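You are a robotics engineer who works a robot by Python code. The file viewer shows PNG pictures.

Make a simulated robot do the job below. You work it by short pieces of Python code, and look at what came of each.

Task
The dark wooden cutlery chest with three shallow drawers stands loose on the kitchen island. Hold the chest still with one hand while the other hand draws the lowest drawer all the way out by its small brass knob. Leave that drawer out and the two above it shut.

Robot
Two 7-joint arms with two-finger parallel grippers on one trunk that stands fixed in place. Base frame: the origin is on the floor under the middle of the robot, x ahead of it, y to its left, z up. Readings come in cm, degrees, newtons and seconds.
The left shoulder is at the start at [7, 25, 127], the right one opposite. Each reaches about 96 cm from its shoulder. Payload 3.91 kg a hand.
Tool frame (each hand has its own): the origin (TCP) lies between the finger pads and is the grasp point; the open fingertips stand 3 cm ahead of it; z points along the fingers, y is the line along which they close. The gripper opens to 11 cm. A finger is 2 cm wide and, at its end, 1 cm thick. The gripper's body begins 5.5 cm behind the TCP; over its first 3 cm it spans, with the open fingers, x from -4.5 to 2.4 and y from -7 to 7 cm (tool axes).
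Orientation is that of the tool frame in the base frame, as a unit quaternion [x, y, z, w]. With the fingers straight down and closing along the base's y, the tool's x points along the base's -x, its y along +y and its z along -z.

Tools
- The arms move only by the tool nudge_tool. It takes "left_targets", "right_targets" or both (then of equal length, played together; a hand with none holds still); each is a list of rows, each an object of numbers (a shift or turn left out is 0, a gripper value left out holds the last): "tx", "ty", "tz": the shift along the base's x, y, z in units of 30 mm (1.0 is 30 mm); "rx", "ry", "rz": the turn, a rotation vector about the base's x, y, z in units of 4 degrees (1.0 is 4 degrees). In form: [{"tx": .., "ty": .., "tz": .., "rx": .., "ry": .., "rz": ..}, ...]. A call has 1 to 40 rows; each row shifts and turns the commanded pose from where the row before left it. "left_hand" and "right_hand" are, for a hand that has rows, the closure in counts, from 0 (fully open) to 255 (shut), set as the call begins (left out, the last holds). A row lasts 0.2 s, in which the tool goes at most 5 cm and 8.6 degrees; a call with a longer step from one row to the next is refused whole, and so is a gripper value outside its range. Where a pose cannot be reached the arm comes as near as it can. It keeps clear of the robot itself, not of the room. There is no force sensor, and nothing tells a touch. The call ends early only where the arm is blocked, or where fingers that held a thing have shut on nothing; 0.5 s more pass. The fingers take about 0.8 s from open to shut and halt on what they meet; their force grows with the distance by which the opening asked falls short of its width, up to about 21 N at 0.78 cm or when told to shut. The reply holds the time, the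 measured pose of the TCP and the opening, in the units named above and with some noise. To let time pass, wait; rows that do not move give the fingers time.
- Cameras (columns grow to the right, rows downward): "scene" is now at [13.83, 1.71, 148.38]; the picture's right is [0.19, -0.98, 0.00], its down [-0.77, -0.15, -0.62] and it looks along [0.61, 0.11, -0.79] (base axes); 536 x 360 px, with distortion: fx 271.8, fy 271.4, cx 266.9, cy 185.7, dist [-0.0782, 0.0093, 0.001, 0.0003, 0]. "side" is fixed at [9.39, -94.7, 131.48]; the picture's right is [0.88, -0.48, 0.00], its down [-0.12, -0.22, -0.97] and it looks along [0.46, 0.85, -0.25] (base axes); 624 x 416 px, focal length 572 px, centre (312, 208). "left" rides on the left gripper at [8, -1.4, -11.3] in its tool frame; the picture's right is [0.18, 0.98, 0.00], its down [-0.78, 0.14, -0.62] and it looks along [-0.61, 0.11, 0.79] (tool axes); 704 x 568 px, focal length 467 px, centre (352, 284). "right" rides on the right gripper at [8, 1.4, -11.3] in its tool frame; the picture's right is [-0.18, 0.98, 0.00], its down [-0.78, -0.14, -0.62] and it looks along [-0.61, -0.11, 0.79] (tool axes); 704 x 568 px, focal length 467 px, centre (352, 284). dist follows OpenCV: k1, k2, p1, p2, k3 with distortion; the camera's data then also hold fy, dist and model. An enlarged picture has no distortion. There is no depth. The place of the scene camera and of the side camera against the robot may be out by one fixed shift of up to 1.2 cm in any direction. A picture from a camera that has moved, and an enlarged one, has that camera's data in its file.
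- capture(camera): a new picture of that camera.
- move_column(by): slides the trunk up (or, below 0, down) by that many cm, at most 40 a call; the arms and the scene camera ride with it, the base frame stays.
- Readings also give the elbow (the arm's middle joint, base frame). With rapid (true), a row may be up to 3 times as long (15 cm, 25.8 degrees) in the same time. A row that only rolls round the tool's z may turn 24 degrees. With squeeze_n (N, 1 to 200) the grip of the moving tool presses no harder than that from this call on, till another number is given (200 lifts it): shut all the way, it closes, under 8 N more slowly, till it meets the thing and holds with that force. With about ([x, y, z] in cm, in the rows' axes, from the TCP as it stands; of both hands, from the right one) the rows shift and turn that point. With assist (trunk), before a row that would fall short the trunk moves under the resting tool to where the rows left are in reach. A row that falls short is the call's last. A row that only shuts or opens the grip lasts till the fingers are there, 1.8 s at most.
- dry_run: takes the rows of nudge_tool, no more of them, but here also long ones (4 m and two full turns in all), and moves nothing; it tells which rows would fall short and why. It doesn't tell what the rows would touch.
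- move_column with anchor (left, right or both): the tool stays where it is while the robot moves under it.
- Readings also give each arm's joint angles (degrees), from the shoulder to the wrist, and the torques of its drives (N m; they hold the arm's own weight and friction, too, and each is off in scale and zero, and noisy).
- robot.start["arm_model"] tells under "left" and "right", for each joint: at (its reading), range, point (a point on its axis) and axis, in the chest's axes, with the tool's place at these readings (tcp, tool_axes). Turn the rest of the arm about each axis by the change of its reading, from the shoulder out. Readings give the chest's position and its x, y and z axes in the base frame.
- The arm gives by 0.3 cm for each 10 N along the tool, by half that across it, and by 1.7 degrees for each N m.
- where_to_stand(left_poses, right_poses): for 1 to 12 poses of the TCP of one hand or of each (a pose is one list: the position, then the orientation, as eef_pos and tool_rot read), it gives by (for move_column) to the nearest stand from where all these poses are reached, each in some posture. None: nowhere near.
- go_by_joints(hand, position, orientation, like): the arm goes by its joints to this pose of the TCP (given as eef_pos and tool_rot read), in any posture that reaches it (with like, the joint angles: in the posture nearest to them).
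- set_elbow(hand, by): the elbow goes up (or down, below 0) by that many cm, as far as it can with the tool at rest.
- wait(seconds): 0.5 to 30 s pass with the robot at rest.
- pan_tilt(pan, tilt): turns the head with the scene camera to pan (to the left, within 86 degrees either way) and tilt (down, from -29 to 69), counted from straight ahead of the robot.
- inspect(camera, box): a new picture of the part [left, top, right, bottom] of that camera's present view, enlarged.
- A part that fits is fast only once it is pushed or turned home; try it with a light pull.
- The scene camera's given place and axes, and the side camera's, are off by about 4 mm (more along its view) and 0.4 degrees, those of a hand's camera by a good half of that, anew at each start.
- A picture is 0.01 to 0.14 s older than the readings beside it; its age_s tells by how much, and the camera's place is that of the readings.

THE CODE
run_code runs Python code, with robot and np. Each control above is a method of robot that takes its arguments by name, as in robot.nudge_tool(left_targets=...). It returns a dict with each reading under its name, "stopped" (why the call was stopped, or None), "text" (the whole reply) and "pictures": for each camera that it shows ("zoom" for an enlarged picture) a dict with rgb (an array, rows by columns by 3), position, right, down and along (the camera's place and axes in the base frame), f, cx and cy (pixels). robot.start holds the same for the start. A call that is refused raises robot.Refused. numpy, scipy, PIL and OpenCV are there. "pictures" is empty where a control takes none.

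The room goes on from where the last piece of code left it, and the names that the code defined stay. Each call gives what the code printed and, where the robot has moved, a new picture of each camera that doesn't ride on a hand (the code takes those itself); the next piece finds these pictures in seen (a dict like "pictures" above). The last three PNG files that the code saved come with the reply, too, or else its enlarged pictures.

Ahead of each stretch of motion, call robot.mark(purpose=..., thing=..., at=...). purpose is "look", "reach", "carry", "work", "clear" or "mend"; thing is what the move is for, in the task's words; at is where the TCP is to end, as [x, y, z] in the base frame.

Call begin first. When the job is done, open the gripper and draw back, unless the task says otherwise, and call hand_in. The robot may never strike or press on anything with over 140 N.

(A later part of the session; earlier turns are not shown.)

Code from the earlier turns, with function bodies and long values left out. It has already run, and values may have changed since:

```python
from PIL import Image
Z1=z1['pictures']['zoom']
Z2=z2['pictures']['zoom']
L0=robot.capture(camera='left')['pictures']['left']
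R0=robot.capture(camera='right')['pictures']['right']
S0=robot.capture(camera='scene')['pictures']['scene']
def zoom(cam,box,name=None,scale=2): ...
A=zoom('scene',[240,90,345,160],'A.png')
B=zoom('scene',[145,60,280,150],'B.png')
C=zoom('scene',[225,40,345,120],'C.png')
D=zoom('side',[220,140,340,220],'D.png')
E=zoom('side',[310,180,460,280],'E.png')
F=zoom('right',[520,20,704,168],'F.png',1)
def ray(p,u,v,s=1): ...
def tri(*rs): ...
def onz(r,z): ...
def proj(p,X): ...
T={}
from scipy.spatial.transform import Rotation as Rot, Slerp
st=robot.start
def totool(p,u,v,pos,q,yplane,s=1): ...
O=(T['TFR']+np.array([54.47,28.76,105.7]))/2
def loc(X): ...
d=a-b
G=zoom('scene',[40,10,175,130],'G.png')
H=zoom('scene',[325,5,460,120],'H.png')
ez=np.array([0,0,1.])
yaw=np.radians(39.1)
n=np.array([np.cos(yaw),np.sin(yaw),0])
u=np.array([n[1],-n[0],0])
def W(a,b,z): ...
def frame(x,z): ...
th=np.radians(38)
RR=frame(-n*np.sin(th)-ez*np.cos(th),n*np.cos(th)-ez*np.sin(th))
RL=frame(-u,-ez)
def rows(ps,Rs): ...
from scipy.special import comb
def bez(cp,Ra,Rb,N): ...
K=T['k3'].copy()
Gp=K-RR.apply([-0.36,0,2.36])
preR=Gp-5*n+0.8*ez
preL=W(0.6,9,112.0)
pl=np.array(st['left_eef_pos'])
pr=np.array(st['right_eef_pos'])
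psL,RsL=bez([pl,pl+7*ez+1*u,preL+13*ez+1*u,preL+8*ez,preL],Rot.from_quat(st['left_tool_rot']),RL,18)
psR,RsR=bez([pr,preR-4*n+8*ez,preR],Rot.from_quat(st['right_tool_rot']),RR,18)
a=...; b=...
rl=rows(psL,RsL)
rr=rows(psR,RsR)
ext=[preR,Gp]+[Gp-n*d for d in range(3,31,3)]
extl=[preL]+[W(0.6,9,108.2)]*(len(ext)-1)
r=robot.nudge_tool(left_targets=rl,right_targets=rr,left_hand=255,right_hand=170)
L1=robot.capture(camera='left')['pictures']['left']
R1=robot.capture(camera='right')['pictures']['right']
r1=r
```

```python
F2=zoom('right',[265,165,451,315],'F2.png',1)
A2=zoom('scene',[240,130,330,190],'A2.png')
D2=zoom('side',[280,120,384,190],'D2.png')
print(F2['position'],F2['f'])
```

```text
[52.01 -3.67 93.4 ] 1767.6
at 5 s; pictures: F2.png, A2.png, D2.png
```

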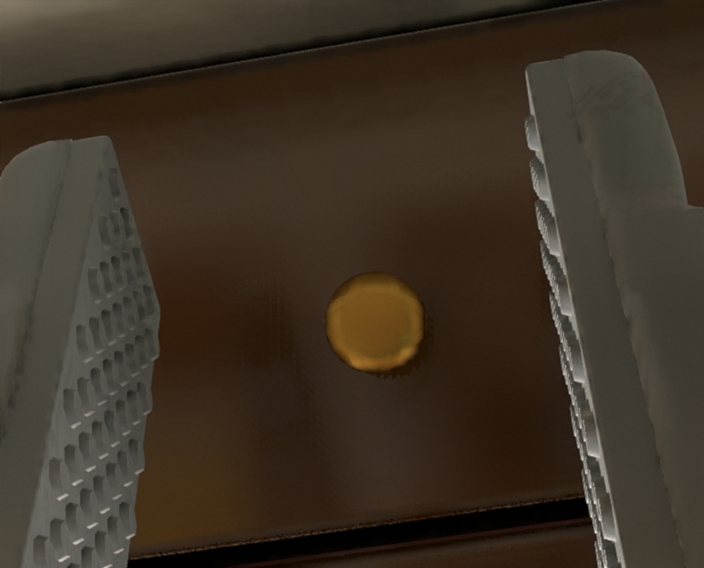

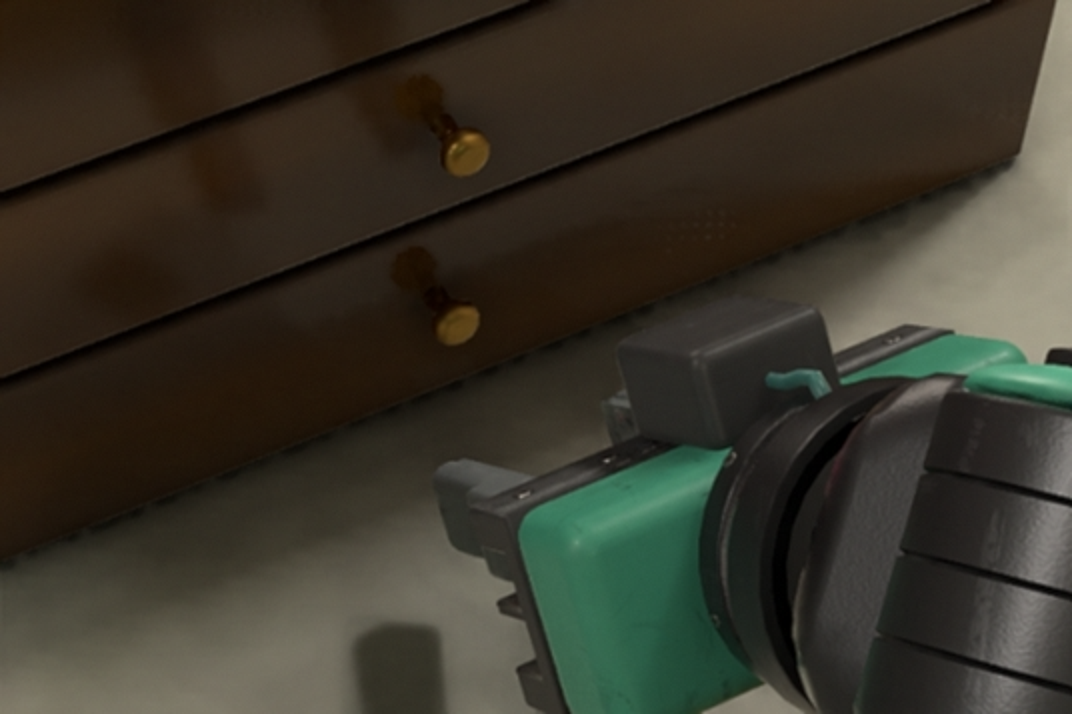

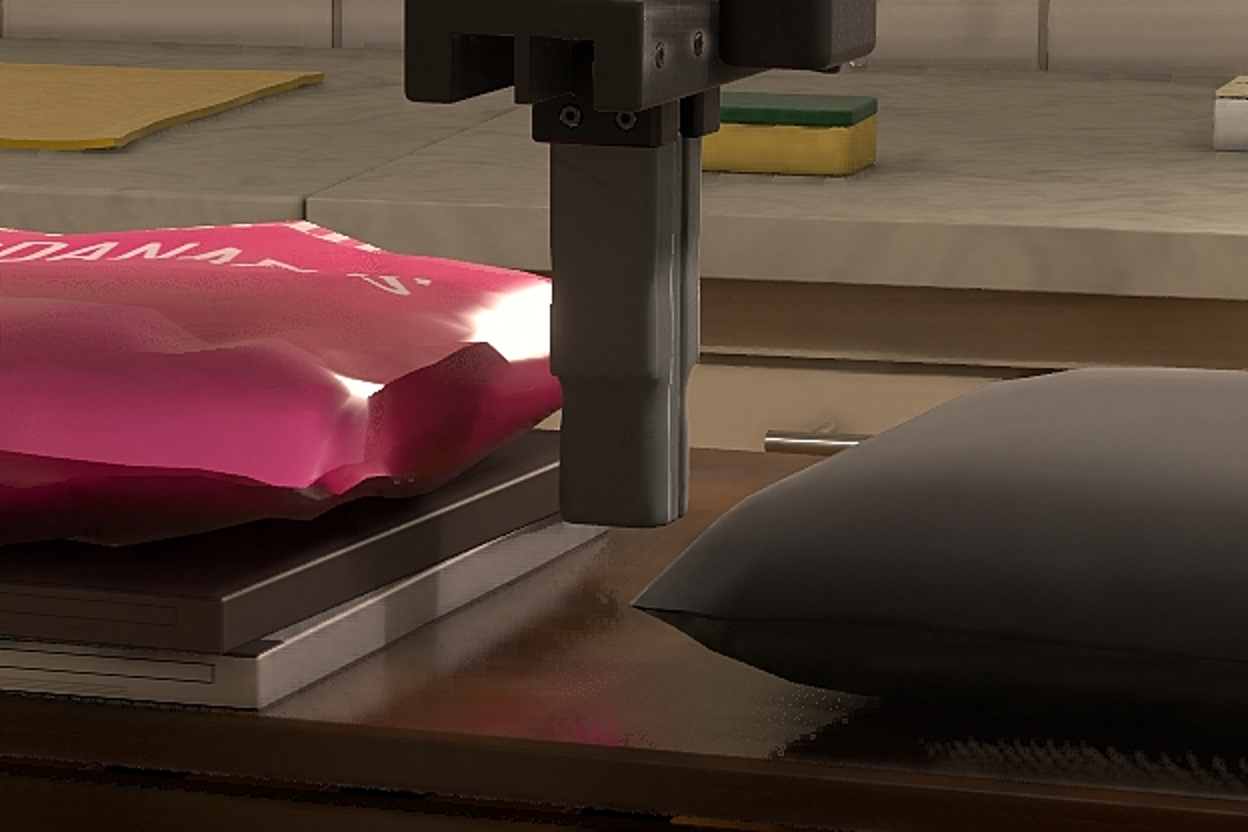

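```python
x,e=tri(ray(F,331,229),ray(F2,375.5,322));print(loc(x),e)
x,e=tri(ray(F,331,229),ray(F2,375.5,322),ray(A2,457,324,2),ray(E,134,596,2));print(loc(x),e)
print('dist by size',1.28*F2['f']/101, np.linalg.norm(x-F2['position']))
pos,q=r1['right_eef_pos'],r1['right_tool_rot']
for uv,y in [((108,137),-1.81),((160,312),-1.81),((526,66),1.81)]: print(totool(F2,*uv,pos,q,y))
Rm=Rot.from_quat(q)
for c in [(0.9,-1.81,3),(-0.9,-1.81,3),(0.9,1.81,3),(-0.9,1.81,3),(-0.36,0,2.36)]: print(c,proj(F2,np.array(pos)+Rm.apply(c)))
# left tip by the side camera
pl1=np.array(r1['left_eef_pos'])
print('left tip predicted',proj(D2,pl1-3*ez)*2+0.5,'book corner',proj(D2,T['bookFR'])*2+0.5)
print('cushion',loc(tri(ray(L1,97,254),ray(D2,632,605,2))[0]), loc(onz(ray(L1,97,254),108.5)),loc(onz(ray(L1,612,328),108.5)),'pink',loc(onz(ray(L1,350,150),110.2)))
print('front edge',loc(onz(ray(L1,98,105),105.9)),loc(onz(ray(L1,119,254),105.9)))
```

```text
[ 3.48 -1.62 91.81] [0.05 0.05]
[ 3.24 -1.56 91.24] [0.31 0.61 0.44 0.46]
dist by size 22.401267326732672 20.923910506043086
[ 1.2  -1.81  2.2 ]
[-0.67 -1.81  2.27]
[0.77 1.81 3.1 ]
(0.9, -1.81, 3) [125.02 123.91]
(-0.9, -1.81, 3) [171.45 289.76]
(0.9, 1.81, 3) [525.23  57.92]
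(-0.9, 1.81, 3) [546.52 232.13]
(-0.36, 0, 2.36) [347.41 248.76]
left tip predicted [628.8  480.53] book corner [258.28 708.4 ]
cushion [  4.12  -0.61 108.66] [  4.24  -0.69 108.5 ] [  4.26  20.83 108.5 ] pink [ -2.29   8.04 110.2 ]
front edge [ -0.59  -1.03 105.9 ] [  6.12  -1.08 105.9 ]
at 5 s; pictures: none, as the robot has not moved
```

```python
from scipy.optimize import least_squares
# (camera, picture, u, v, scale)
obs={
'k1':[('scene',A,409,392,2),('side',E,138,180,2),('right',F,641,422,1)],
'k2':[('scene',A,400,553,2),('side',E,136,390,2),('right',F,465,313,1),('scene',A2,466,153,2)],
'k3':[('scene',A,393,695,2),('side',E,134,596,2),('right',F,331,229,1),('right',F2,375.5,322,1),('scene',A2,457,324,2)],
'TFR':[('scene',A,982,45,2),('side',E,873,84,2)],
'BFR':[('scene',A,866,553,2),('side',E,842,806,2),('right',R0,438,220,1),('right',R1,1,238,1)],
'BFL':[('scene',Z1,146,335,1),('side',Z2,43,302,1),('left',L0,195,19,1)],
'TFL':[('scene',B,325,686,2),('side',D,94,361,2),('left',L0,82,93,1)],
'TBR':[('scene',C,486,81,2),('side',Z2,591,77,1)],
'cushFL':[('scene',C,492,566,2),('side',D2,632,605,2),('left',L1,97,254,1)],
'cushBL':[('scene',C,191,253,2),('left',L1,612,328,1)],
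}
def tp(s,h,c): return np.array(s[h+'_eef_pos'])+Rot.from_quat(s[h+'_tool_rot']).apply(c)
def tpc(p,h,c):
    # tool point placed through the picture's own camera pose
    sg=1 if h=='right' else -1
    p0=robot.start['pictures'][h];R0_=Rot.from_quat(st[h+'_tool_rot']).as_matrix()
    Mt=R0_.T@np.c_[p0['right'],p0['down'],p0['along']]
    Rw=np.c_[p['right'],p['down'],p['along']]@Mt.T
    return p['position']+Rw@(np.array(c)-np.array([8,1.4*sg,-11.3]))
a=0.92
known=[(('right',F2,108,137,1),tpc(F2,'right',(a,-1.89,3)),.05),(('right',F2,160,312,1),tpc(F2,'right',(-a,-1.89,3)),.05),(('right',F2,526,66,1),tpc(F2,'right',(a,1.89,3)),.05),
(('right',R0,517,163,1),tpc(R0,'right',(a,5.58,3)),.07),(('right',R0,516,213,1),tpc(R0,'right',(-a,5.58,3)),.07),(('right',R0,192,219,1),tpc(R0,'right',(a,-5.58,3)),.07),(('right',R0,211,262,1),tpc(R0,'right',(-a,-5.58,3)),.07),
(('left',L0,182,153,1),tpc(L0,'left',(a,-5.58,3)),.07),(('left',L0,184,208,1),tpc(L0,'left',(-a,-5.58,3)),.07),(('left',L0,521,211,1),tpc(L0,'left',(a,5.58,3)),.07),(('left',L0,501,256,1),tpc(L0,'left',(-a,5.58,3)),.07),
(('side',D2,624,519,2),tp(r1,'left',(0,0,3)),.12),
(('scene',G,530,655,2),tp(st,'left',(a,5.58,3)),.15),(('scene',G,559,626,2),tp(st,'left',(-a,5.58,3)),.15),
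(('scene',H,236,627,2),tp(st,'right',(a,5.58,3)),.15),(('scene',H,557,661,2),tp(st,'right',(a,-5.58,3)),.15)]
cams=['scene','side','left','right']
def cray(o_,x):
    c,p,uu,vv,s=o_;o,d=ray(p,uu,vv,s);i=cams.index(c);M=np.c_[p['right'],p['down'],p['along']]
    o=o+M@x[3+6*i:6+6*i]+(x[:3] if i<2 else 0)
    return o,Rot.from_rotvec(M@x[6+6*i:9+6*i],degrees=True).apply(d)
def fit():
    names=list(obs)
    def res(x):
        out=list(x[:3]/0.6)
        for i in range(4):
            k=1 if i<2 else 0.6
            out+=list(x[3+6*i:6+6*i]/(np.array([.25,.25,.4])*k))+list(x[6+6*i:9+6*i]/(0.28*k))
        for j,k in enumerate(names):
            for o_ in obs[k]:
                o,d=cray(o_,x);out+=list(np.cross(x[27+3*j:30+3*j]-o,d)/(0.1 if k[0]=='k' else 0.17))
        for o_,X,s in known:
            o,d=cray(o_,x);out+=list(np.cross(X-o,d)/s)
        return np.array(out)
    x0=np.r_[np.zeros(27),np.concatenate([tri(*[ray(*o_[1:]) for o_ in obs[k]])[0] for k in names])]
    s=least_squares(res,x0);x=s.x;sd=np.sqrt(np.diag(np.linalg.inv(s.jac.T@s.jac)))
    print(s.cost,x[:3]);print(x[3:27].reshape(4,6))
    Q={k:x[27+3*j:30+3*j] for j,k in enumerate(names)}
    for j,k in enumerate(names): print(k,Q[k],loc(Q[k]),sd[27+3*j:30+3*j])
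    return x,Q
X,Q=fit()
d=Q['TFR']+Q['BFR']-Q['TFL']-Q['BFL'];print(np.degrees(np.arctan2(d[0],-d[1])));d=Q['TBR']-Q['TFR'];print(np.degrees(np.arctan2(d[1],d[0])))
```

```text
16.39303284386155 [0.51 0.02 0.16]
[[ 0.08 -0.    0.13  0.07  0.24  0.02]
 [-0.   -0.09  0.17  0.2  -0.14 -0.09]
 [-0.09  0.12  0.52 -0.16 -0.05 -0.11]
 [ 0.03 -0.02 -0.02  0.15  0.   -0.01]]
k1 [ 69.01   8.22 102.87] [  3.36  -1.63 102.87] [0.12 0.11 0.12]
k2 [69.    8.22 97.26] [ 3.36 -1.64 97.26] [0.11 0.09 0.12]
k3 [68.97  8.19 91.7 ] [ 3.36 -1.68 91.7 ] [0.1  0.08 0.09]
TFR [ 81.64  -5.31 106.63] [ 21.83  -0.36 106.63] [0.25 0.18 0.18]
BFR [81.54 -5.42 88.19] [21.85 -0.51 88.19] [0.19 0.11 0.15]
BFL [54.33 27.95 88.25] [-21.21  -0.58  88.25] [0.14 0.14 0.19]
TFL [ 54.31  28.07 106.49] [-21.32  -0.52 106.49] [0.14 0.14 0.16]
TBR [105.65  14.23 106.8 ] [ 21.81  30.59 106.8 ] [0.37 0.24 0.21]
cushFL [ 70.57   8.69 109.28] [  3.98  -0.12 109.28] [0.13 0.14 0.13]
cushBL [ 86.25  21.31 109.11] [  4.07  20.   109.11] [0.68 0.15 0.48]
39.25053391704581
39.14324673808995
at 5 s; pictures: none, as the robot has not moved
```

```python
def avg(N=6):
    rs=[robot.capture(camera='left') for _ in range(N)]
    out={}
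    for k in rs[0]:
        if k.startswith(('left_','right_','chest')):
            v=np.array([x[k] for x in rs],float);out[k]=v.mean(0);out[k+'_sd']=v.std(0)
    out['t']=rs[-1].get('time_s')
    return out
b0=avg()
for k,v in b0.items(): print(k,v)
AM=st['arm_model']
def jac(h,q):
    m=AM[h];R=Rot.identity();t=np.zeros(3);Ps=[];As=[]
    for i in range(7):
        p=R.apply(m['point'][i])+t;ax=R.apply(m['axis'][i]);Ps.append(p);As.append(ax)
        Ri=Rot.from_rotvec(ax*np.radians(q[i]-m['at'][i]));R=Ri*R;t=Ri.apply(t-p)+p
    tcp=R.apply(m['tcp'])+t
    return np.array([np.cross(a_,tcp-p)/100 for a_,p in zip(As,Ps)]),np.array(As),tcp
def force(h,s,b):
    J,As,_=jac(h,s[h+'_joint angles']);z=Rot.from_quat(s[h+'_tool_rot']).apply([0,0,.027])
    J=J+np.cross(As,z)
    dt=np.array(s[h+'_joint torques'])-b[h+'_joint torques']
    f=-np.linalg.lstsq(J,dt,rcond=None)[0];return np.array([f@u,f@n,f[2]])
```

```text
t None
at 5 s; pictures: none, as the robot has not moved
```

```python
def tcpnow(h,N=4):
    v=np.array([tpc(robot.capture(camera=h)['pictures'][h],h,(0,0,0)) for _ in range(N)]);return v.mean(0),v.std(0)
ml,sl_=tcpnow('left');mr,sr_=tcpnow('right');print(loc(ml),sl_,loc(mr),sr_)
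def line(d,N):
    t=np.linspace(0,1,N+1);s=0.3*t+0.7*(3*t*t-2*t**3)
    return rows([np.array(d)*x for x in s],[Rot.identity()]*(N+1))
tgt=W(0.8,loc(ml)[1],108.95)
robot.mark(purpose='reach',thing='top of the cutlery chest, to hold it still',at=[float(x) for x in tgt])
r2=robot.nudge_tool(left_targets=line(tgt-ml,6))
cl=tgt.copy()
print(r2['text']);print(loc(r2['left_eef_pos']),loc(r2['right_eef_pos']),force('left',r2,r1),force('right',r2,r1))
D3=zoom('side',[280,120,384,190],'D3.png')
```

```text
[  0.48   8.55 112.09] [0. 0. 0.] [ 3.27 -8.49 92.73] [0. 0. 0.]
time_s: 6.2
left_eef_pos: [75.49, 16.73, 109.77]
left_tool_rot: [0.428, 0.904, 0.001, 0.002]
left_grip_width: 0.0
left_joint angles: [90.1, 21.9, -85.9, 60.4, 87.8, -93.3, -12.4]
left_joint torques: [20.53, -0.37, 4.73, 1.29, 0.48, 0.25, 0.02]
left_elbow: [44.76, 38.07, 126.78]
right_eef_pos: [63.45, 4.01, 92.78]
right_tool_rot: [-0.301, 0.847, 0.146, 0.414]
right_grip_width: 3.62
right_joint angles: [63.0, 25.2, -89.0, 98.3, -156.5, 44.8, -125.2]
right_joint torques: [13.61, -1.0, 7.14, 4.39, -0.51, -0.78, -0.22]
right_elbow: [40.12, -40.16, 109.8]
left joints allow a turn about the tool's z of: [150.0, -180.0]
trunk travel left (down, up): [-70.0, 24.0]
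chest position: [0.34, -0.02, 126.55]
chest axes: [[1.0, 0.0002, -0.0028], [-0.0002, 1.0, -0.0002], [0.0028, 0.0002, 1.0]]
head pan, tilt: [10.7, 51.7]
[  0.84   8.77 109.77] [ 3.12 -8.6  92.78] [-2.62  0.77 16.77] [ 0.48 -3.35  1.66]
at 6 s; pictures: scene, side, D3.png
```

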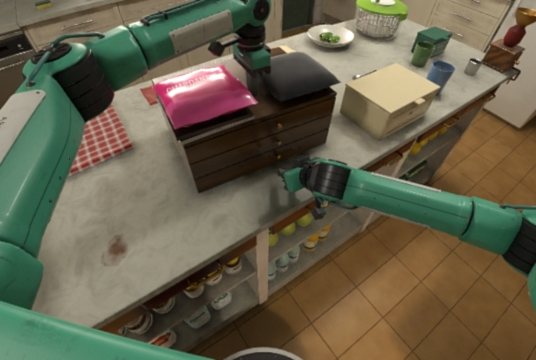

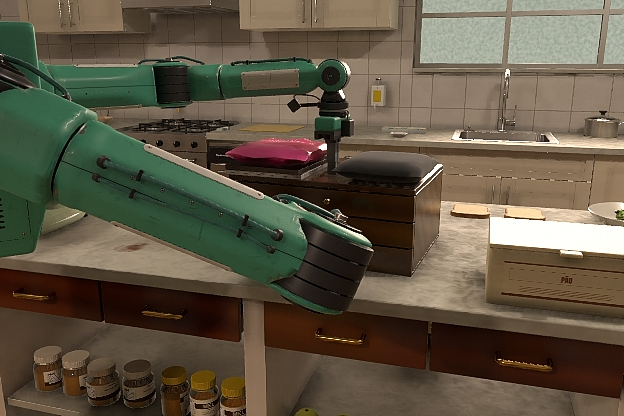

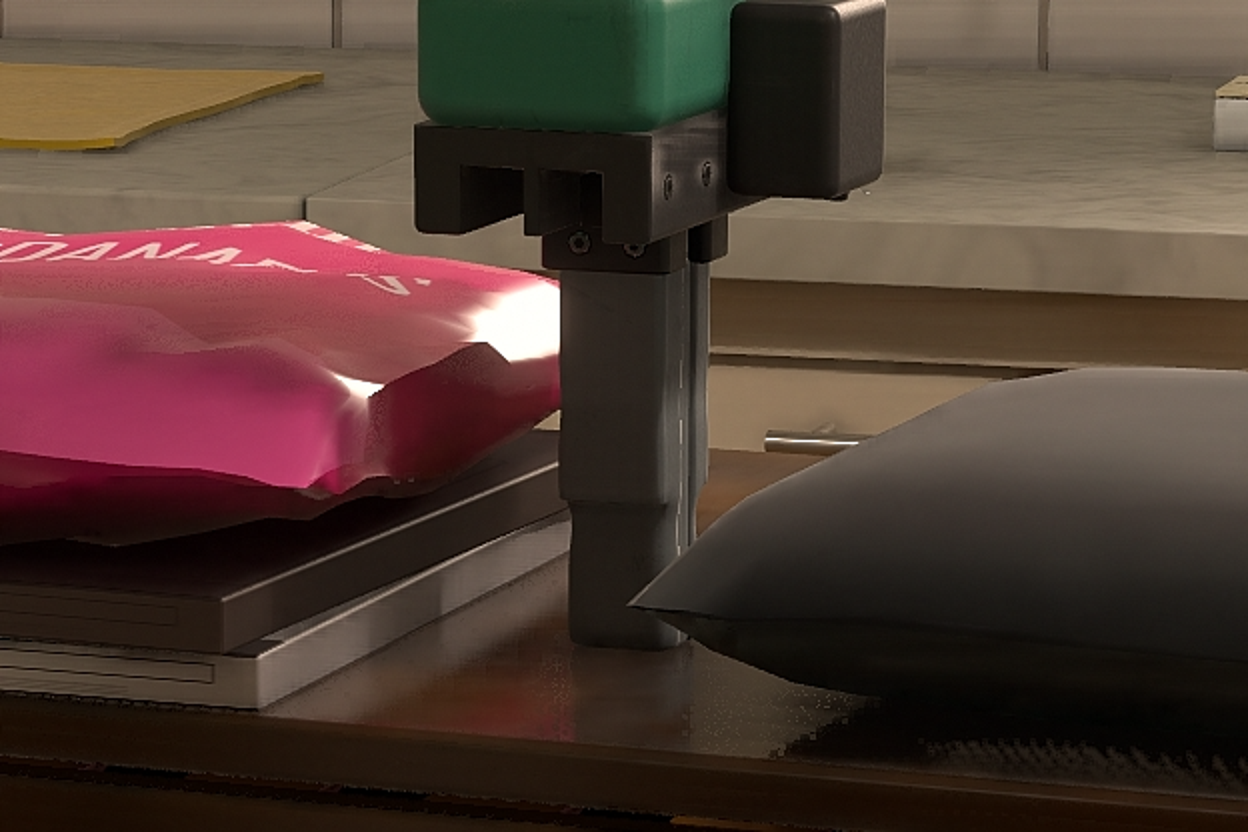

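```python
K=Q['k3'];Gp=K-RR.apply([-0.38,0,2.4]);now=(mr+np.array(r1['right_eef_pos'])+np.array(r2['right_eef_pos']))/3
print(loc(Gp),loc(now))
robot.mark(purpose='reach',thing='brass knob of the lowest drawer',at=[float(x) for x in Gp])
r3=robot.nudge_tool(right_targets=line(Gp-now,6));cr=Gp.copy()
def rep(r): print(r['stopped'],'t',r['time_s'],'L',loc(r['left_eef_pos']),'R',loc(r['right_eef_pos']),'cmd',loc(cr),'w',r['right_grip_width'],'FL',force('left',r,r1),'FR',force('right',r,r1),r['right_joint torques'],r['right_tool_rot'])
rep(r3)
F3=zoom('right',[265,150,451,300],'F3.png',1)
A3=zoom('scene',[240,125,330,185],'A3.png')
```

```text
[ 3.36 -3.81 92.88] [ 3.21 -8.53 92.72]
None t 8.4 L [  0.85   8.77 109.77] R [ 3.45 -3.71 92.67] cmd [ 3.36 -3.81 92.88] w 3.62 FL [-3.4  -0.34 16.87] FR [-0.06 -6.83  1.04] [15.67, -1.59, 7.5, 3.88, -0.48, -0.71, -0.21] [-0.3, 0.847, 0.146, 0.414]
at 8 s; pictures: scene, side, F3.png, A3.png
```

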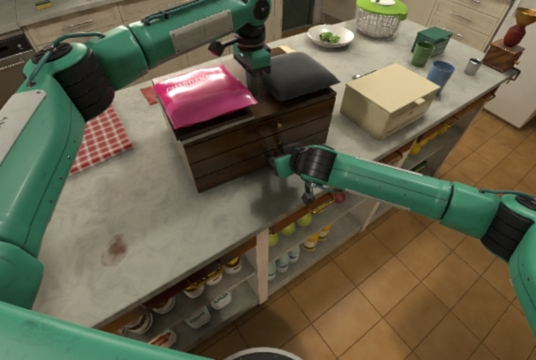

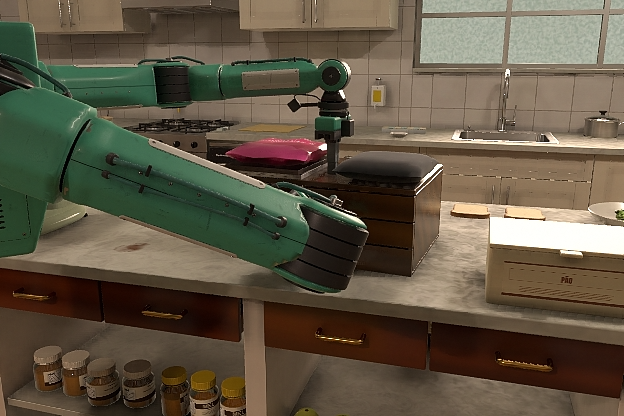

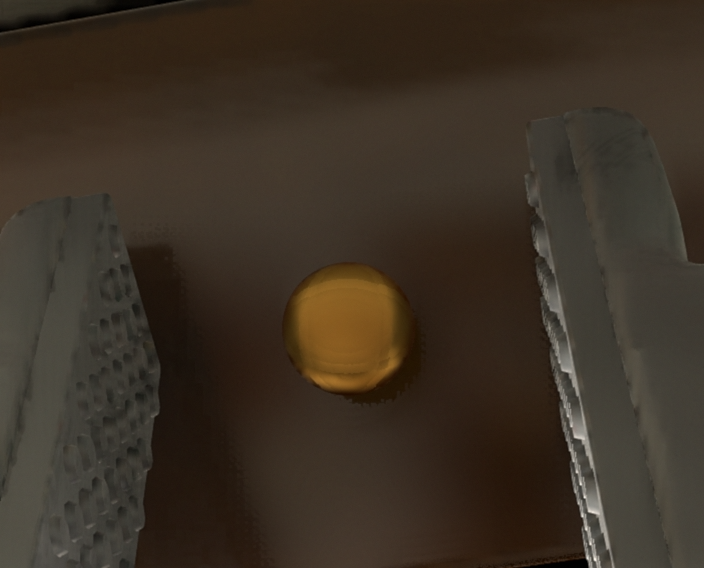

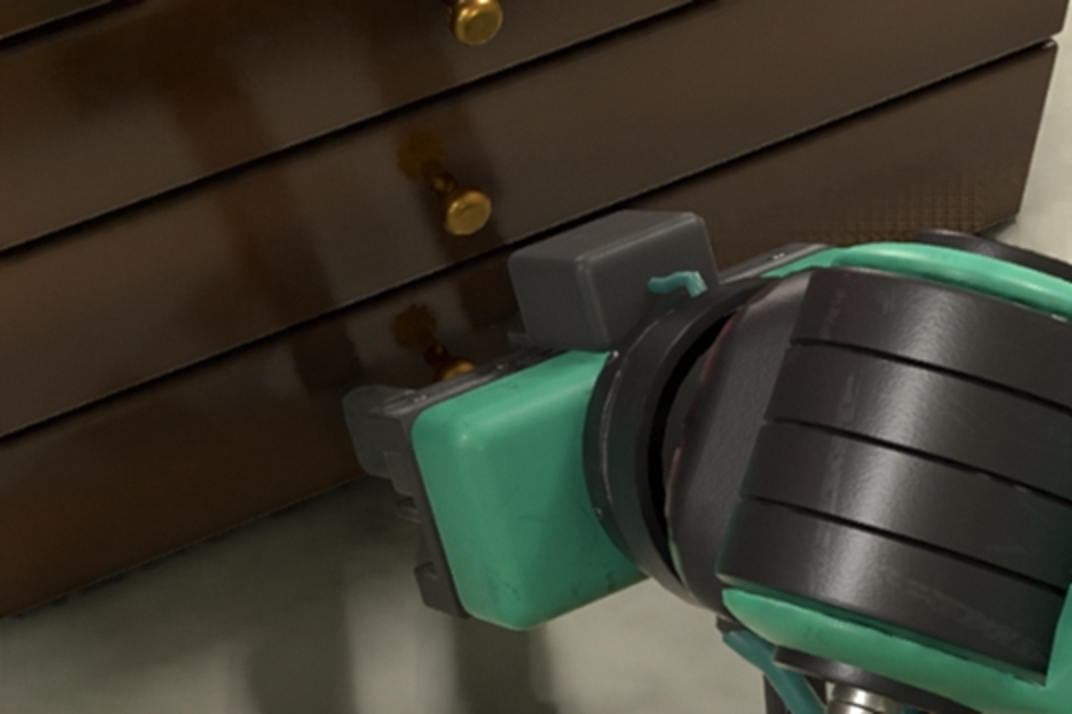

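```python
r4=robot.nudge_tool(right_targets=[{}],right_hand=255);rep(r4)
F4=zoom('right',[265,150,451,300],'F4.png',1)
if 0.8<r4['right_grip_width']<1.5:
    robot.mark(purpose='work',thing='lowest drawer, drawn out by its brass knob',at=[float(x) for x in cr-5*n])
    r5=robot.nudge_tool(right_targets=line(-5*n,8));cr=cr-5*n;rep(r5)
    F5=zoom('right',[265,150,451,300],'F5.png',1)
    Z5=zoom('scene',[140,35,380,205],'Z5.png')
```

```text
None t 8.9 L [  0.85   8.77 109.77] R [ 3.36 -3.64 92.96] cmd [ 3.36 -3.81 92.88] w 1.15 FL [-4.   -0.42 16.92] FR [-1.49 -6.15  1.09] [15.57, -0.3, 7.67, 3.23, -0.63, -0.66, -0.18] [-0.3, 0.847, 0.146, 0.414]
None t 10.8 L [  0.85   8.77 109.77] R [ 3.44 -8.77 92.93] cmd [ 3.36 -8.81 92.88] w 1.15 FL [-3.99 -0.46 16.98] FR [ 0.22 -0.45  1.47] [13.14, -0.22, 6.38, 4.66, -0.34, -0.6, -0.18] [-0.3, 0.847, 0.145, 0.415]
at 11 s; pictures: scene, side, F4.png, F5.png, Z5.png
```

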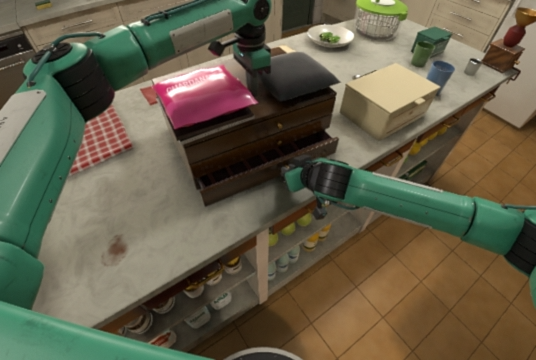

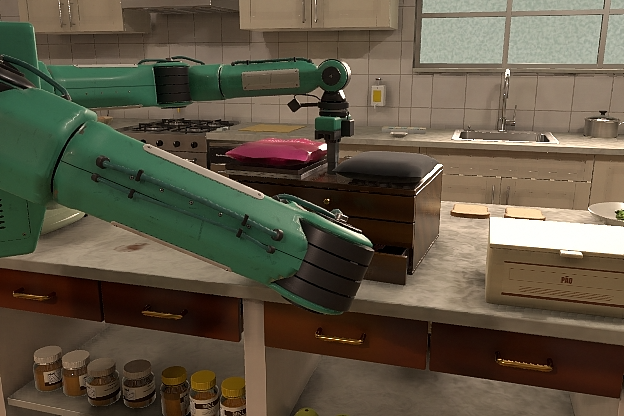

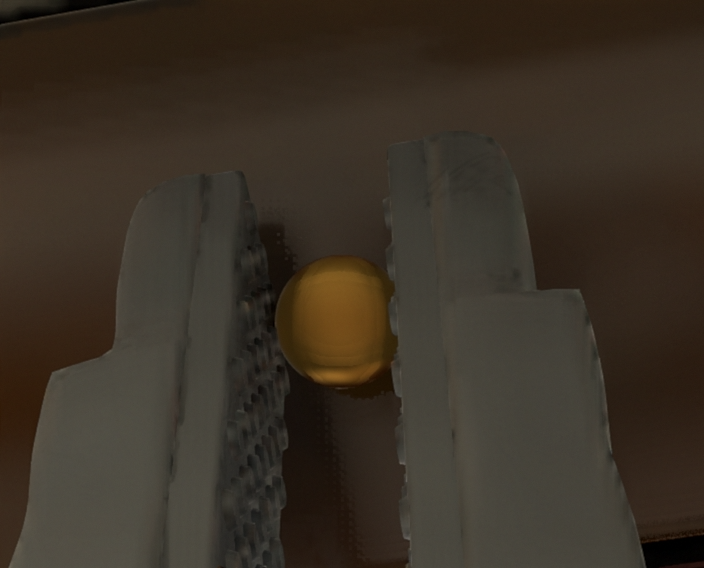

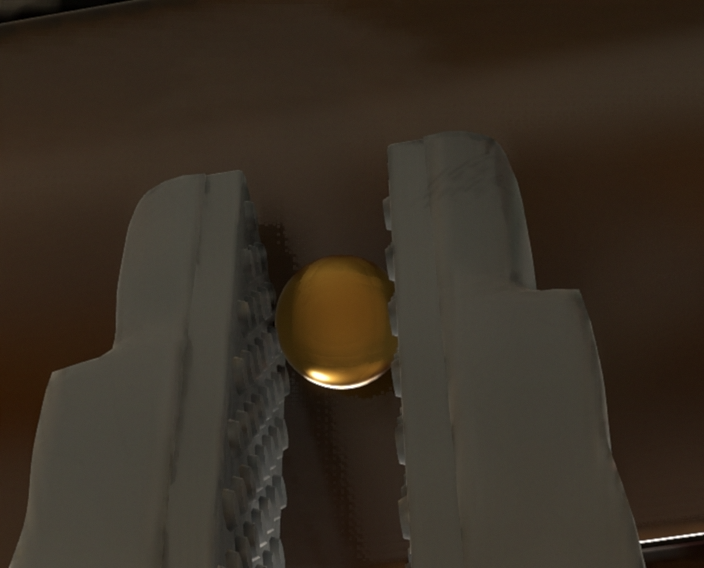

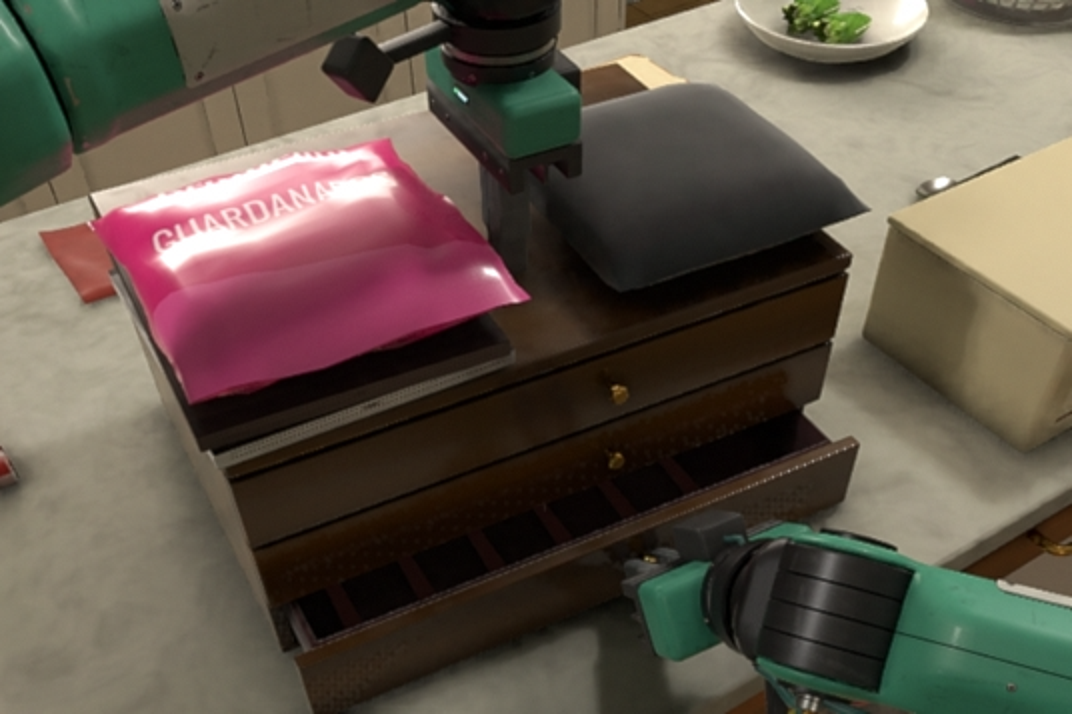

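```python
robot.mark(purpose='work',thing='lowest drawer, drawn out by its brass knob',at=[float(x) for x in cr-10*n])
r6=robot.nudge_tool(right_targets=line(-10*n,12));cr=cr-10*n;rep(r6)
F6=zoom('right',[265,150,451,300],'F6.png',1)
Z6=zoom('scene',[130,55,400,235],'Z6.png')
```

```text
None t 13.6 L [  0.86   8.77 109.77] R [  3.22 -18.53  92.94] cmd [  3.36 -18.81  92.88] w 1.15 FL [-4.09  0.1  16.8 ] FR [-2.09  6.23  1.26] [10.94, 2.91, 6.23, 4.44, -0.55, -0.38, -0.23] [-0.301, 0.846, 0.147, 0.414]
at 14 s; pictures: scene, side, F6.png, Z6.png
```

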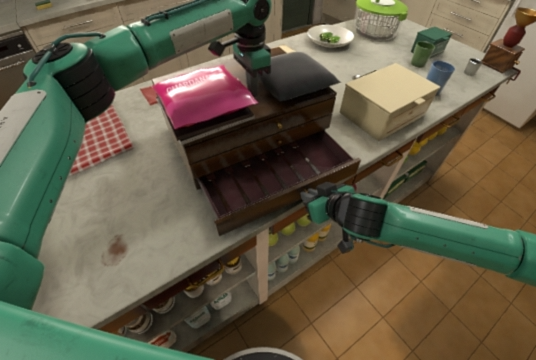

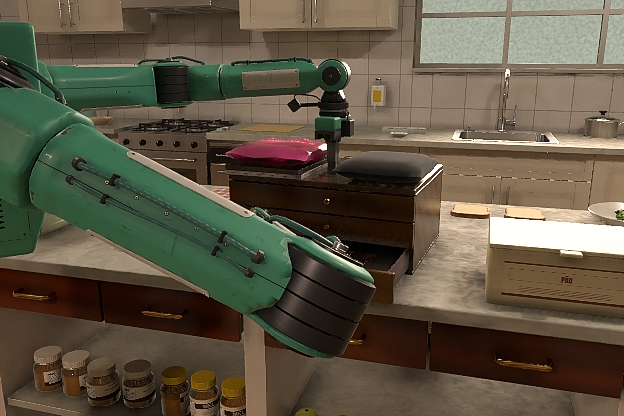

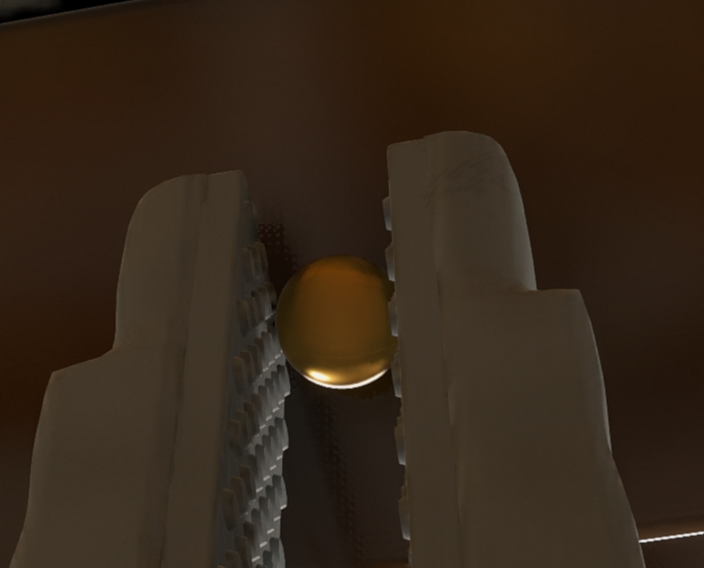

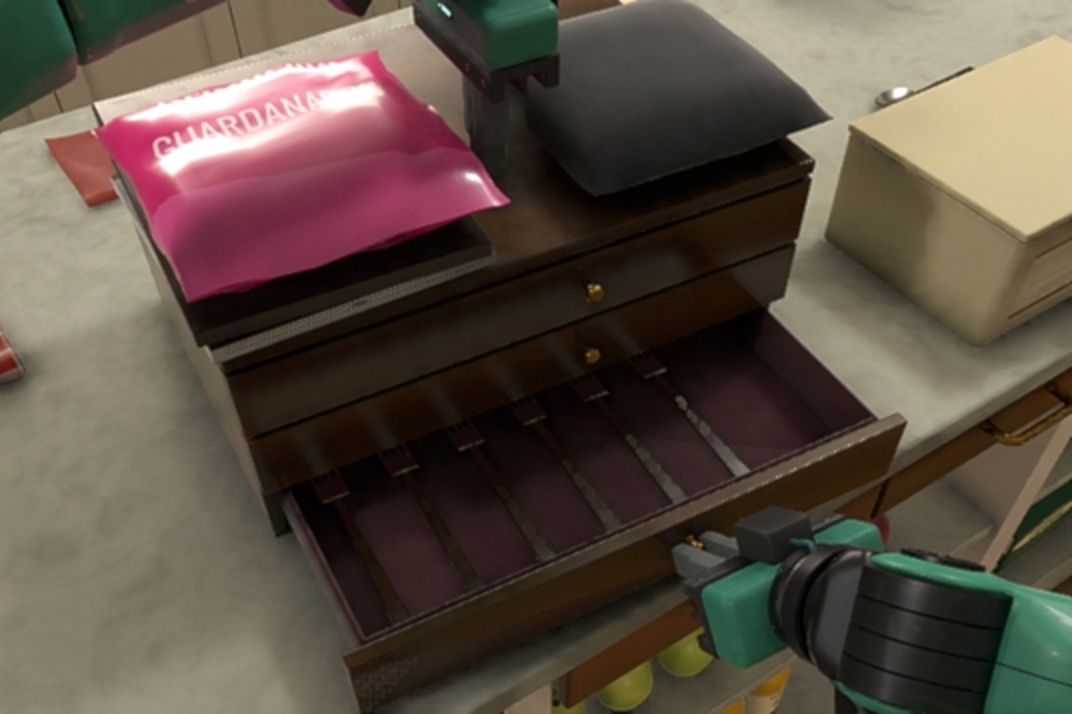

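```python
robot.mark(purpose='work',thing='lowest drawer, drawn out to its stop',at=[float(x) for x in Gp-24*n])
prev=r6;hist=[r6]
for i in range(12):
    r=robot.nudge_tool(right_targets=line(-1.0*n,2));cr=cr-1.0*n
    df=force('right',r,prev);lag=(np.array(r['right_eef_pos'])-cr)@n;dl=force('left',r,r6)
    print(round((Gp-cr)@n,1),'lag',round(lag,2),'dF',df,'F',force('right',r,r6),'dL',dl,r['right_grip_width'],r['stopped'],r['time_s'])
    hist.append(r);prev=r
    if r['stopped'] or df[1]>6 or lag>0.55 or abs(dl[1])>3 or r['right_grip_width']<1.05: break
rep(r)
F7=zoom('right',[265,150,451,300],'F7.png',1)
Z7=zoom('scene',[125,70,425,270],'Z7.png')
```

```text
16.0 lag 0.25 dF [-1.33  1.71 -4.4 ] F [-1.33  1.71 -4.4 ] dL [ 0.55 -0.4  -0.05] 1.15 None 14.4
17.0 lag -0.09 dF [-0.21  0.32  3.14] F [-1.62  1.95 -1.22] dL [ 0.22  0.09 -0.35] 1.15 None 15.3
18.0 lag 0.08 dF [0.4  0.22 0.9 ] F [-1.26  2.23 -0.3 ] dL [ 0.54 -0.09 -0.06] 1.15 None 16.2
19.0 lag 0.17 dF [ 0.79  0.89 -1.8 ] F [-0.48  3.19 -2.11] dL [ 0.27 -0.19  0.39] 1.15 None 16.9
20.0 lag 0.07 dF [-0.24  2.24  1.65] F [-0.77  5.49 -0.48] dL [0.72 0.19 0.42] 1.15 None 17.7
21.0 lag 0.7 dF [-0.21 12.69 -3.01] F [-0.96 18.3  -3.52] dL [ 1.35 -1.07 -0.3 ] 1.16 None 18.6
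None t 18.6 L [  0.86   8.77 109.77] R [  3.3  -24.11  92.79] cmd [  3.36 -24.81  92.88] w 1.16 FL [-2.72 -0.96 16.49] FR [-2.75 25.44 -2.4 ] [7.19, 7.57, 4.24, 6.86, -0.23, 0.45, -0.22] [-0.3, 0.845, 0.147, 0.417]
at 19 s; pictures: scene, side, F7.png, Z7.png
```

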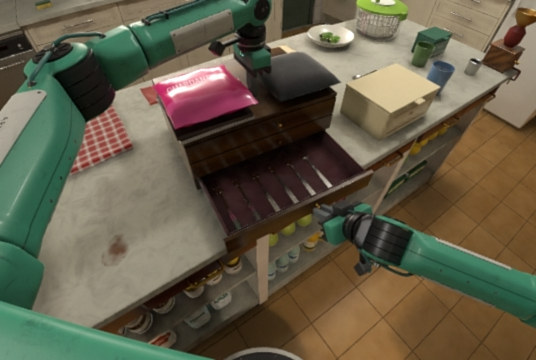

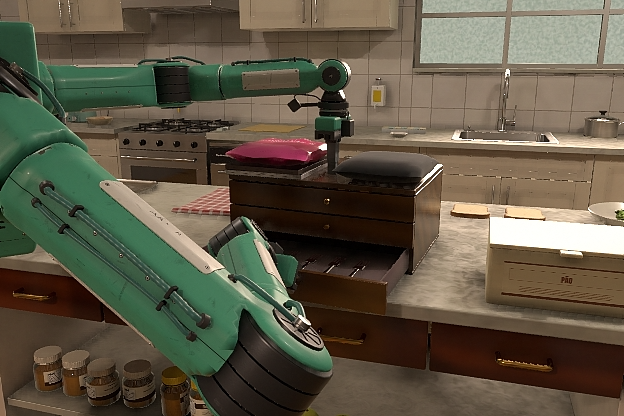

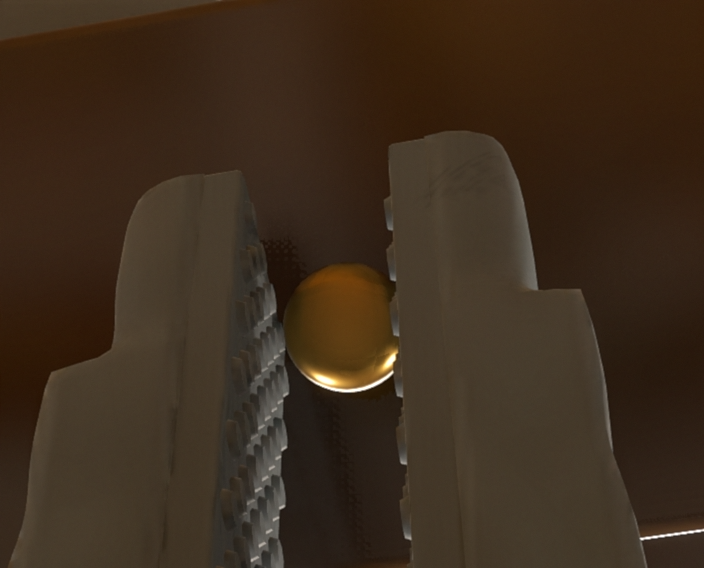

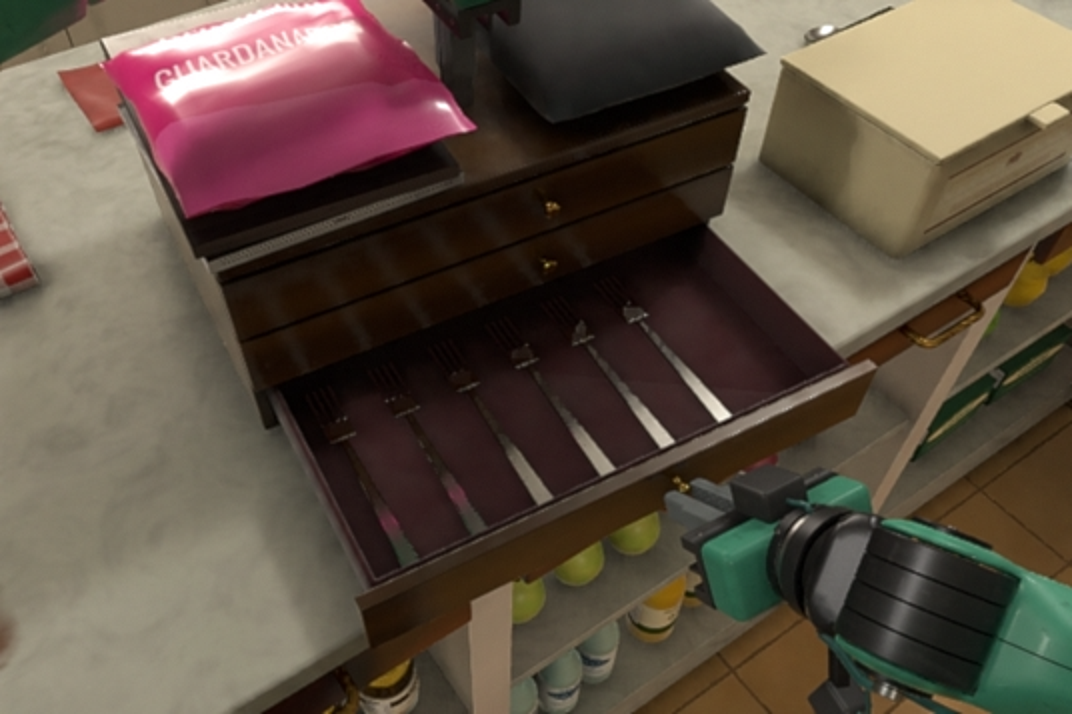

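```python
E7=zoom('side',[290,215,440,315])
im=(255*(E7['rgb']/255.)**0.5).astype(np.uint8);Image.fromarray(im).resize((1248,832),Image.BICUBIC).save('E7.png')
E8=zoom('side',[310,180,460,280],'E8.png')
A7=zoom('scene',[170,150,305,260])
im=(255*(A7['rgb']/255.)**0.6).astype(np.uint8);Image.fromarray(im).resize((1072,714),Image.BICUBIC).save('A7.png')
for h in hist: print(loc(h['right_eef_pos']),h['right_joint angles'],h['right_joint torques'],h['right_elbow'], loc(jac('right',h['right_joint angles'])[2]+np.array([0.5,0,126.6])))
print(loc(jac('right',r4['right_joint angles'])[2]+np.array([0.5,0,126.6])))
```

```text
[  3.22 -18.53  92.94] [58.5, 37.2, -89.0, 114.9, -163.1, 48.5, -121.5] [10.94, 2.91, 6.23, 4.44, -0.55, -0.38, -0.23] [35.05, -47.49, 109.14] [  3.29 -18.73  93.33]
[  3.32 -19.56  92.9 ] [58.2, 38.5, -89.1, 116.5, -163.4, 48.9, -121.4] [12.78, 3.55, 8.26, 5.11, -0.94, -0.34, -0.18] [34.76, -48.18, 109.33] [  3.37 -19.8   93.39]
[  3.21 -20.9   92.85] [56.0, 39.8, -87.4, 118.0, -164.0, 49.3, -122.6] [10.76, 4.21, 7.16, 4.26, -0.91, -0.19, -0.11] [33.93, -48.76, 108.56] [  3.4  -20.89  93.28]
[  3.28 -21.73  92.89] [52.7, 40.8, -84.2, 119.4, -164.1, 50.0, -125.1] [10.21, 4.14, 6.61, 4.22, -0.69, -0.11, -0.19] [32.22, -49.59, 107.42] [  3.39 -21.82  93.33]
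[  3.39 -22.64  92.81] [49.6, 41.6, -81.4, 120.7, -164.1, 50.7, -127.3] [10.29, 3.64, 7.33, 5.2, -0.89, -0.32, -0.14] [31.0, -49.97, 106.39] [  3.28 -22.77  93.23]
[  3.32 -23.74  92.83] [46.1, 42.5, -78.1, 122.1, -164.2, 51.2, -129.8] [8.82, 4.68, 6.25, 4.79, -0.66, -0.38, -0.16] [29.74, -50.54, 105.5] [  3.29 -23.76  93.27]
[  3.3  -24.11  92.79] [43.3, 43.0, -75.4, 123.0, -164.4, 51.4, -131.7] [7.19, 7.57, 4.24, 6.86, -0.23, 0.45, -0.22] [28.42, -50.52, 104.7] [  3.34 -24.39  93.33]
[ 3.43 -3.82 93.47]
at 19 s; pictures: E7.png, E8.png, A7.png
```

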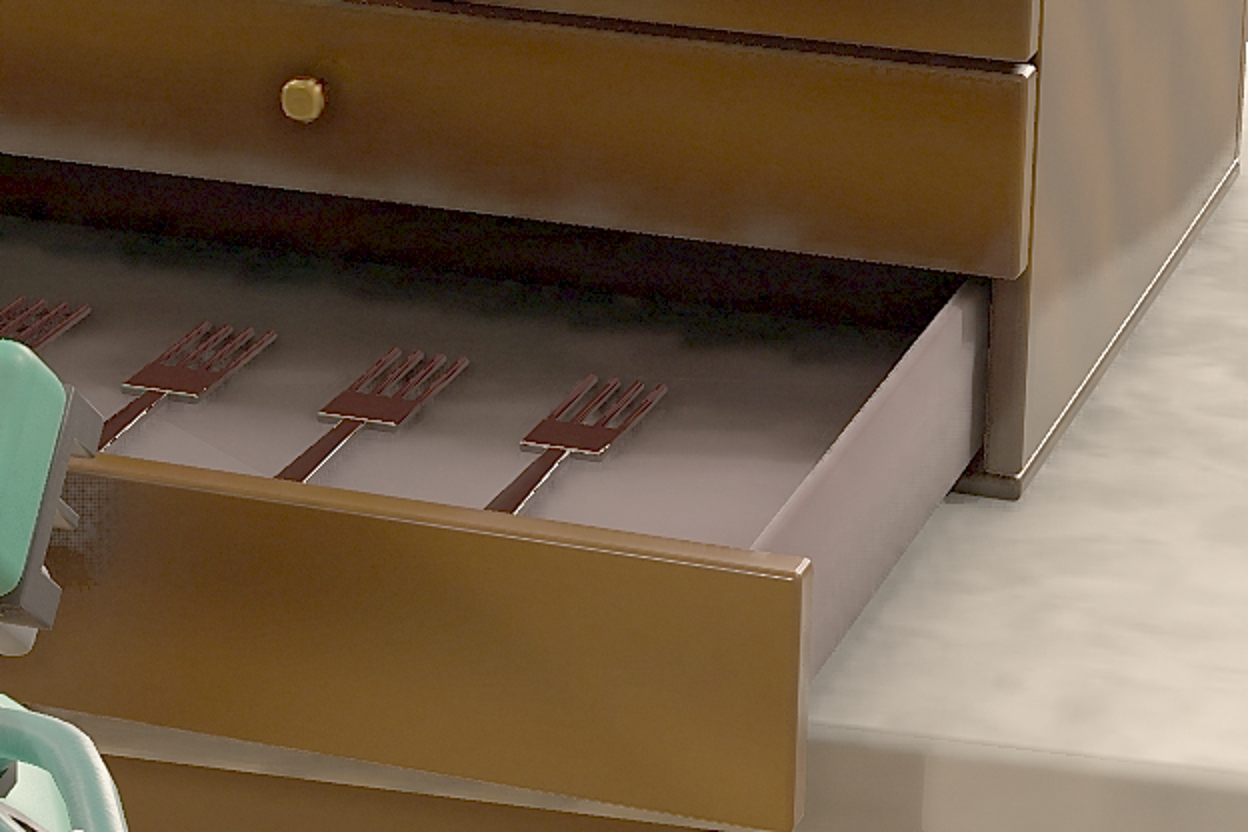

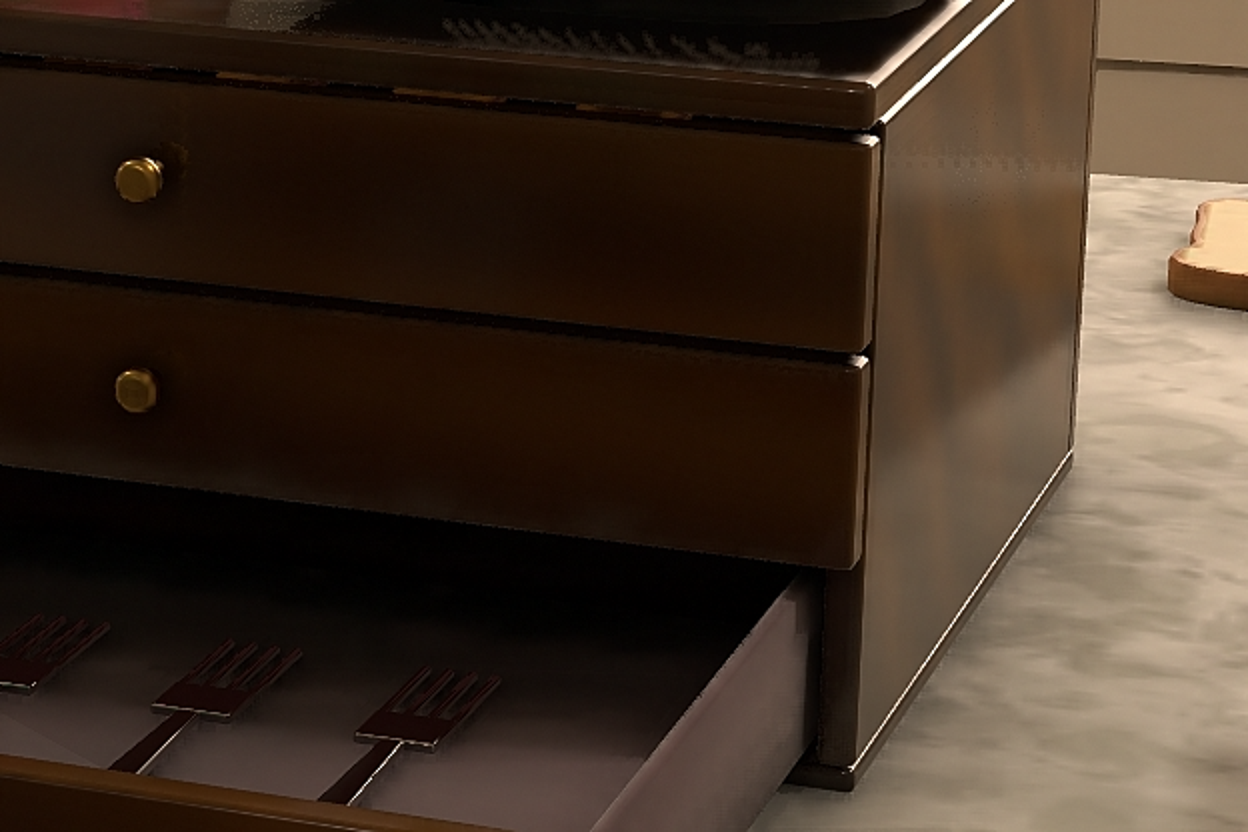

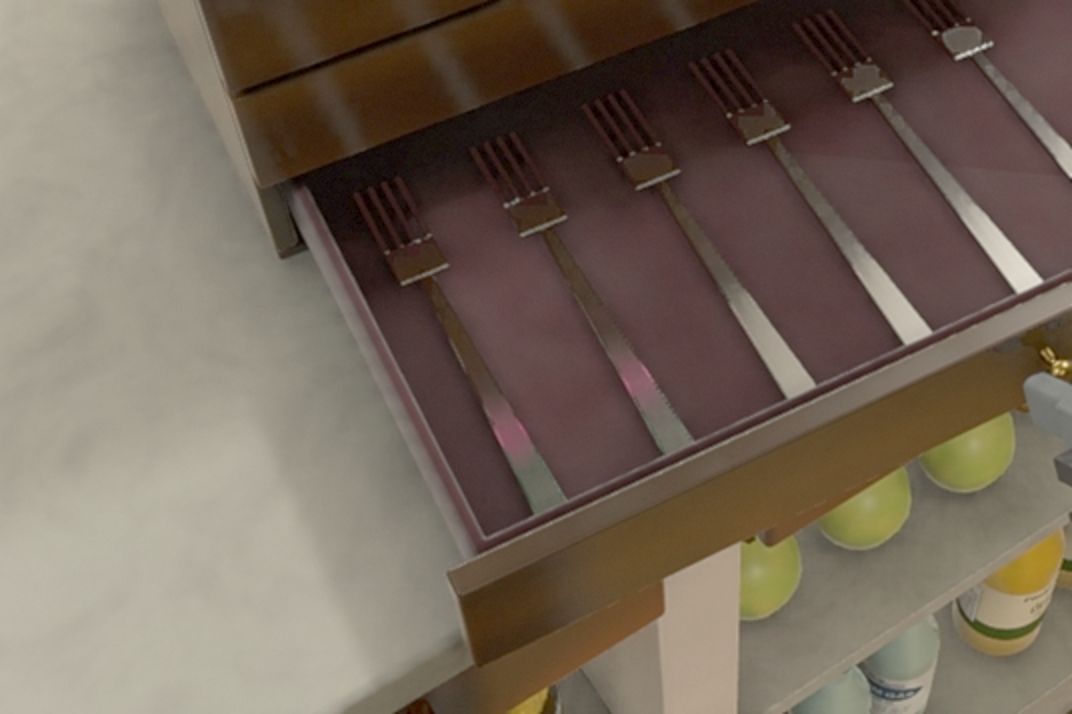

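```python
def onn(r,b):
    o,d=r;return o+d*((b-(o-O)@n)/(d@n))
c0=onn(cray(('side',E,851,575,2),X),-0.4);print(loc(c0))
c1=onz(cray(('side',E7,804,568,2),X),c0[2]);print(loc(c1),(c0-c1)@n)
print('back wall',loc(onz(cray(('side',E7,915,330,2),X),89.3)))
print('fork tip',loc(onz(cray(('side',E7,665,385,2),X),89.5)))
print(loc(onz(cray(('scene',A7,457,595,2),X),c0[2])),loc(onz(cray(('scene',A7,262,188,2),X),c0[2]+.3)))
```

```text
[21.9  -0.4  94.21]
[ 22.04 -20.77  94.21] 20.373680077627903
back wall [17.08  9.24 89.3 ]
fork tip [12.24  1.79 89.5 ]
[-21.21 -20.49  94.21] [-21.11  -0.52  94.51]
at 19 s; pictures: none, as the robot has not moved
```

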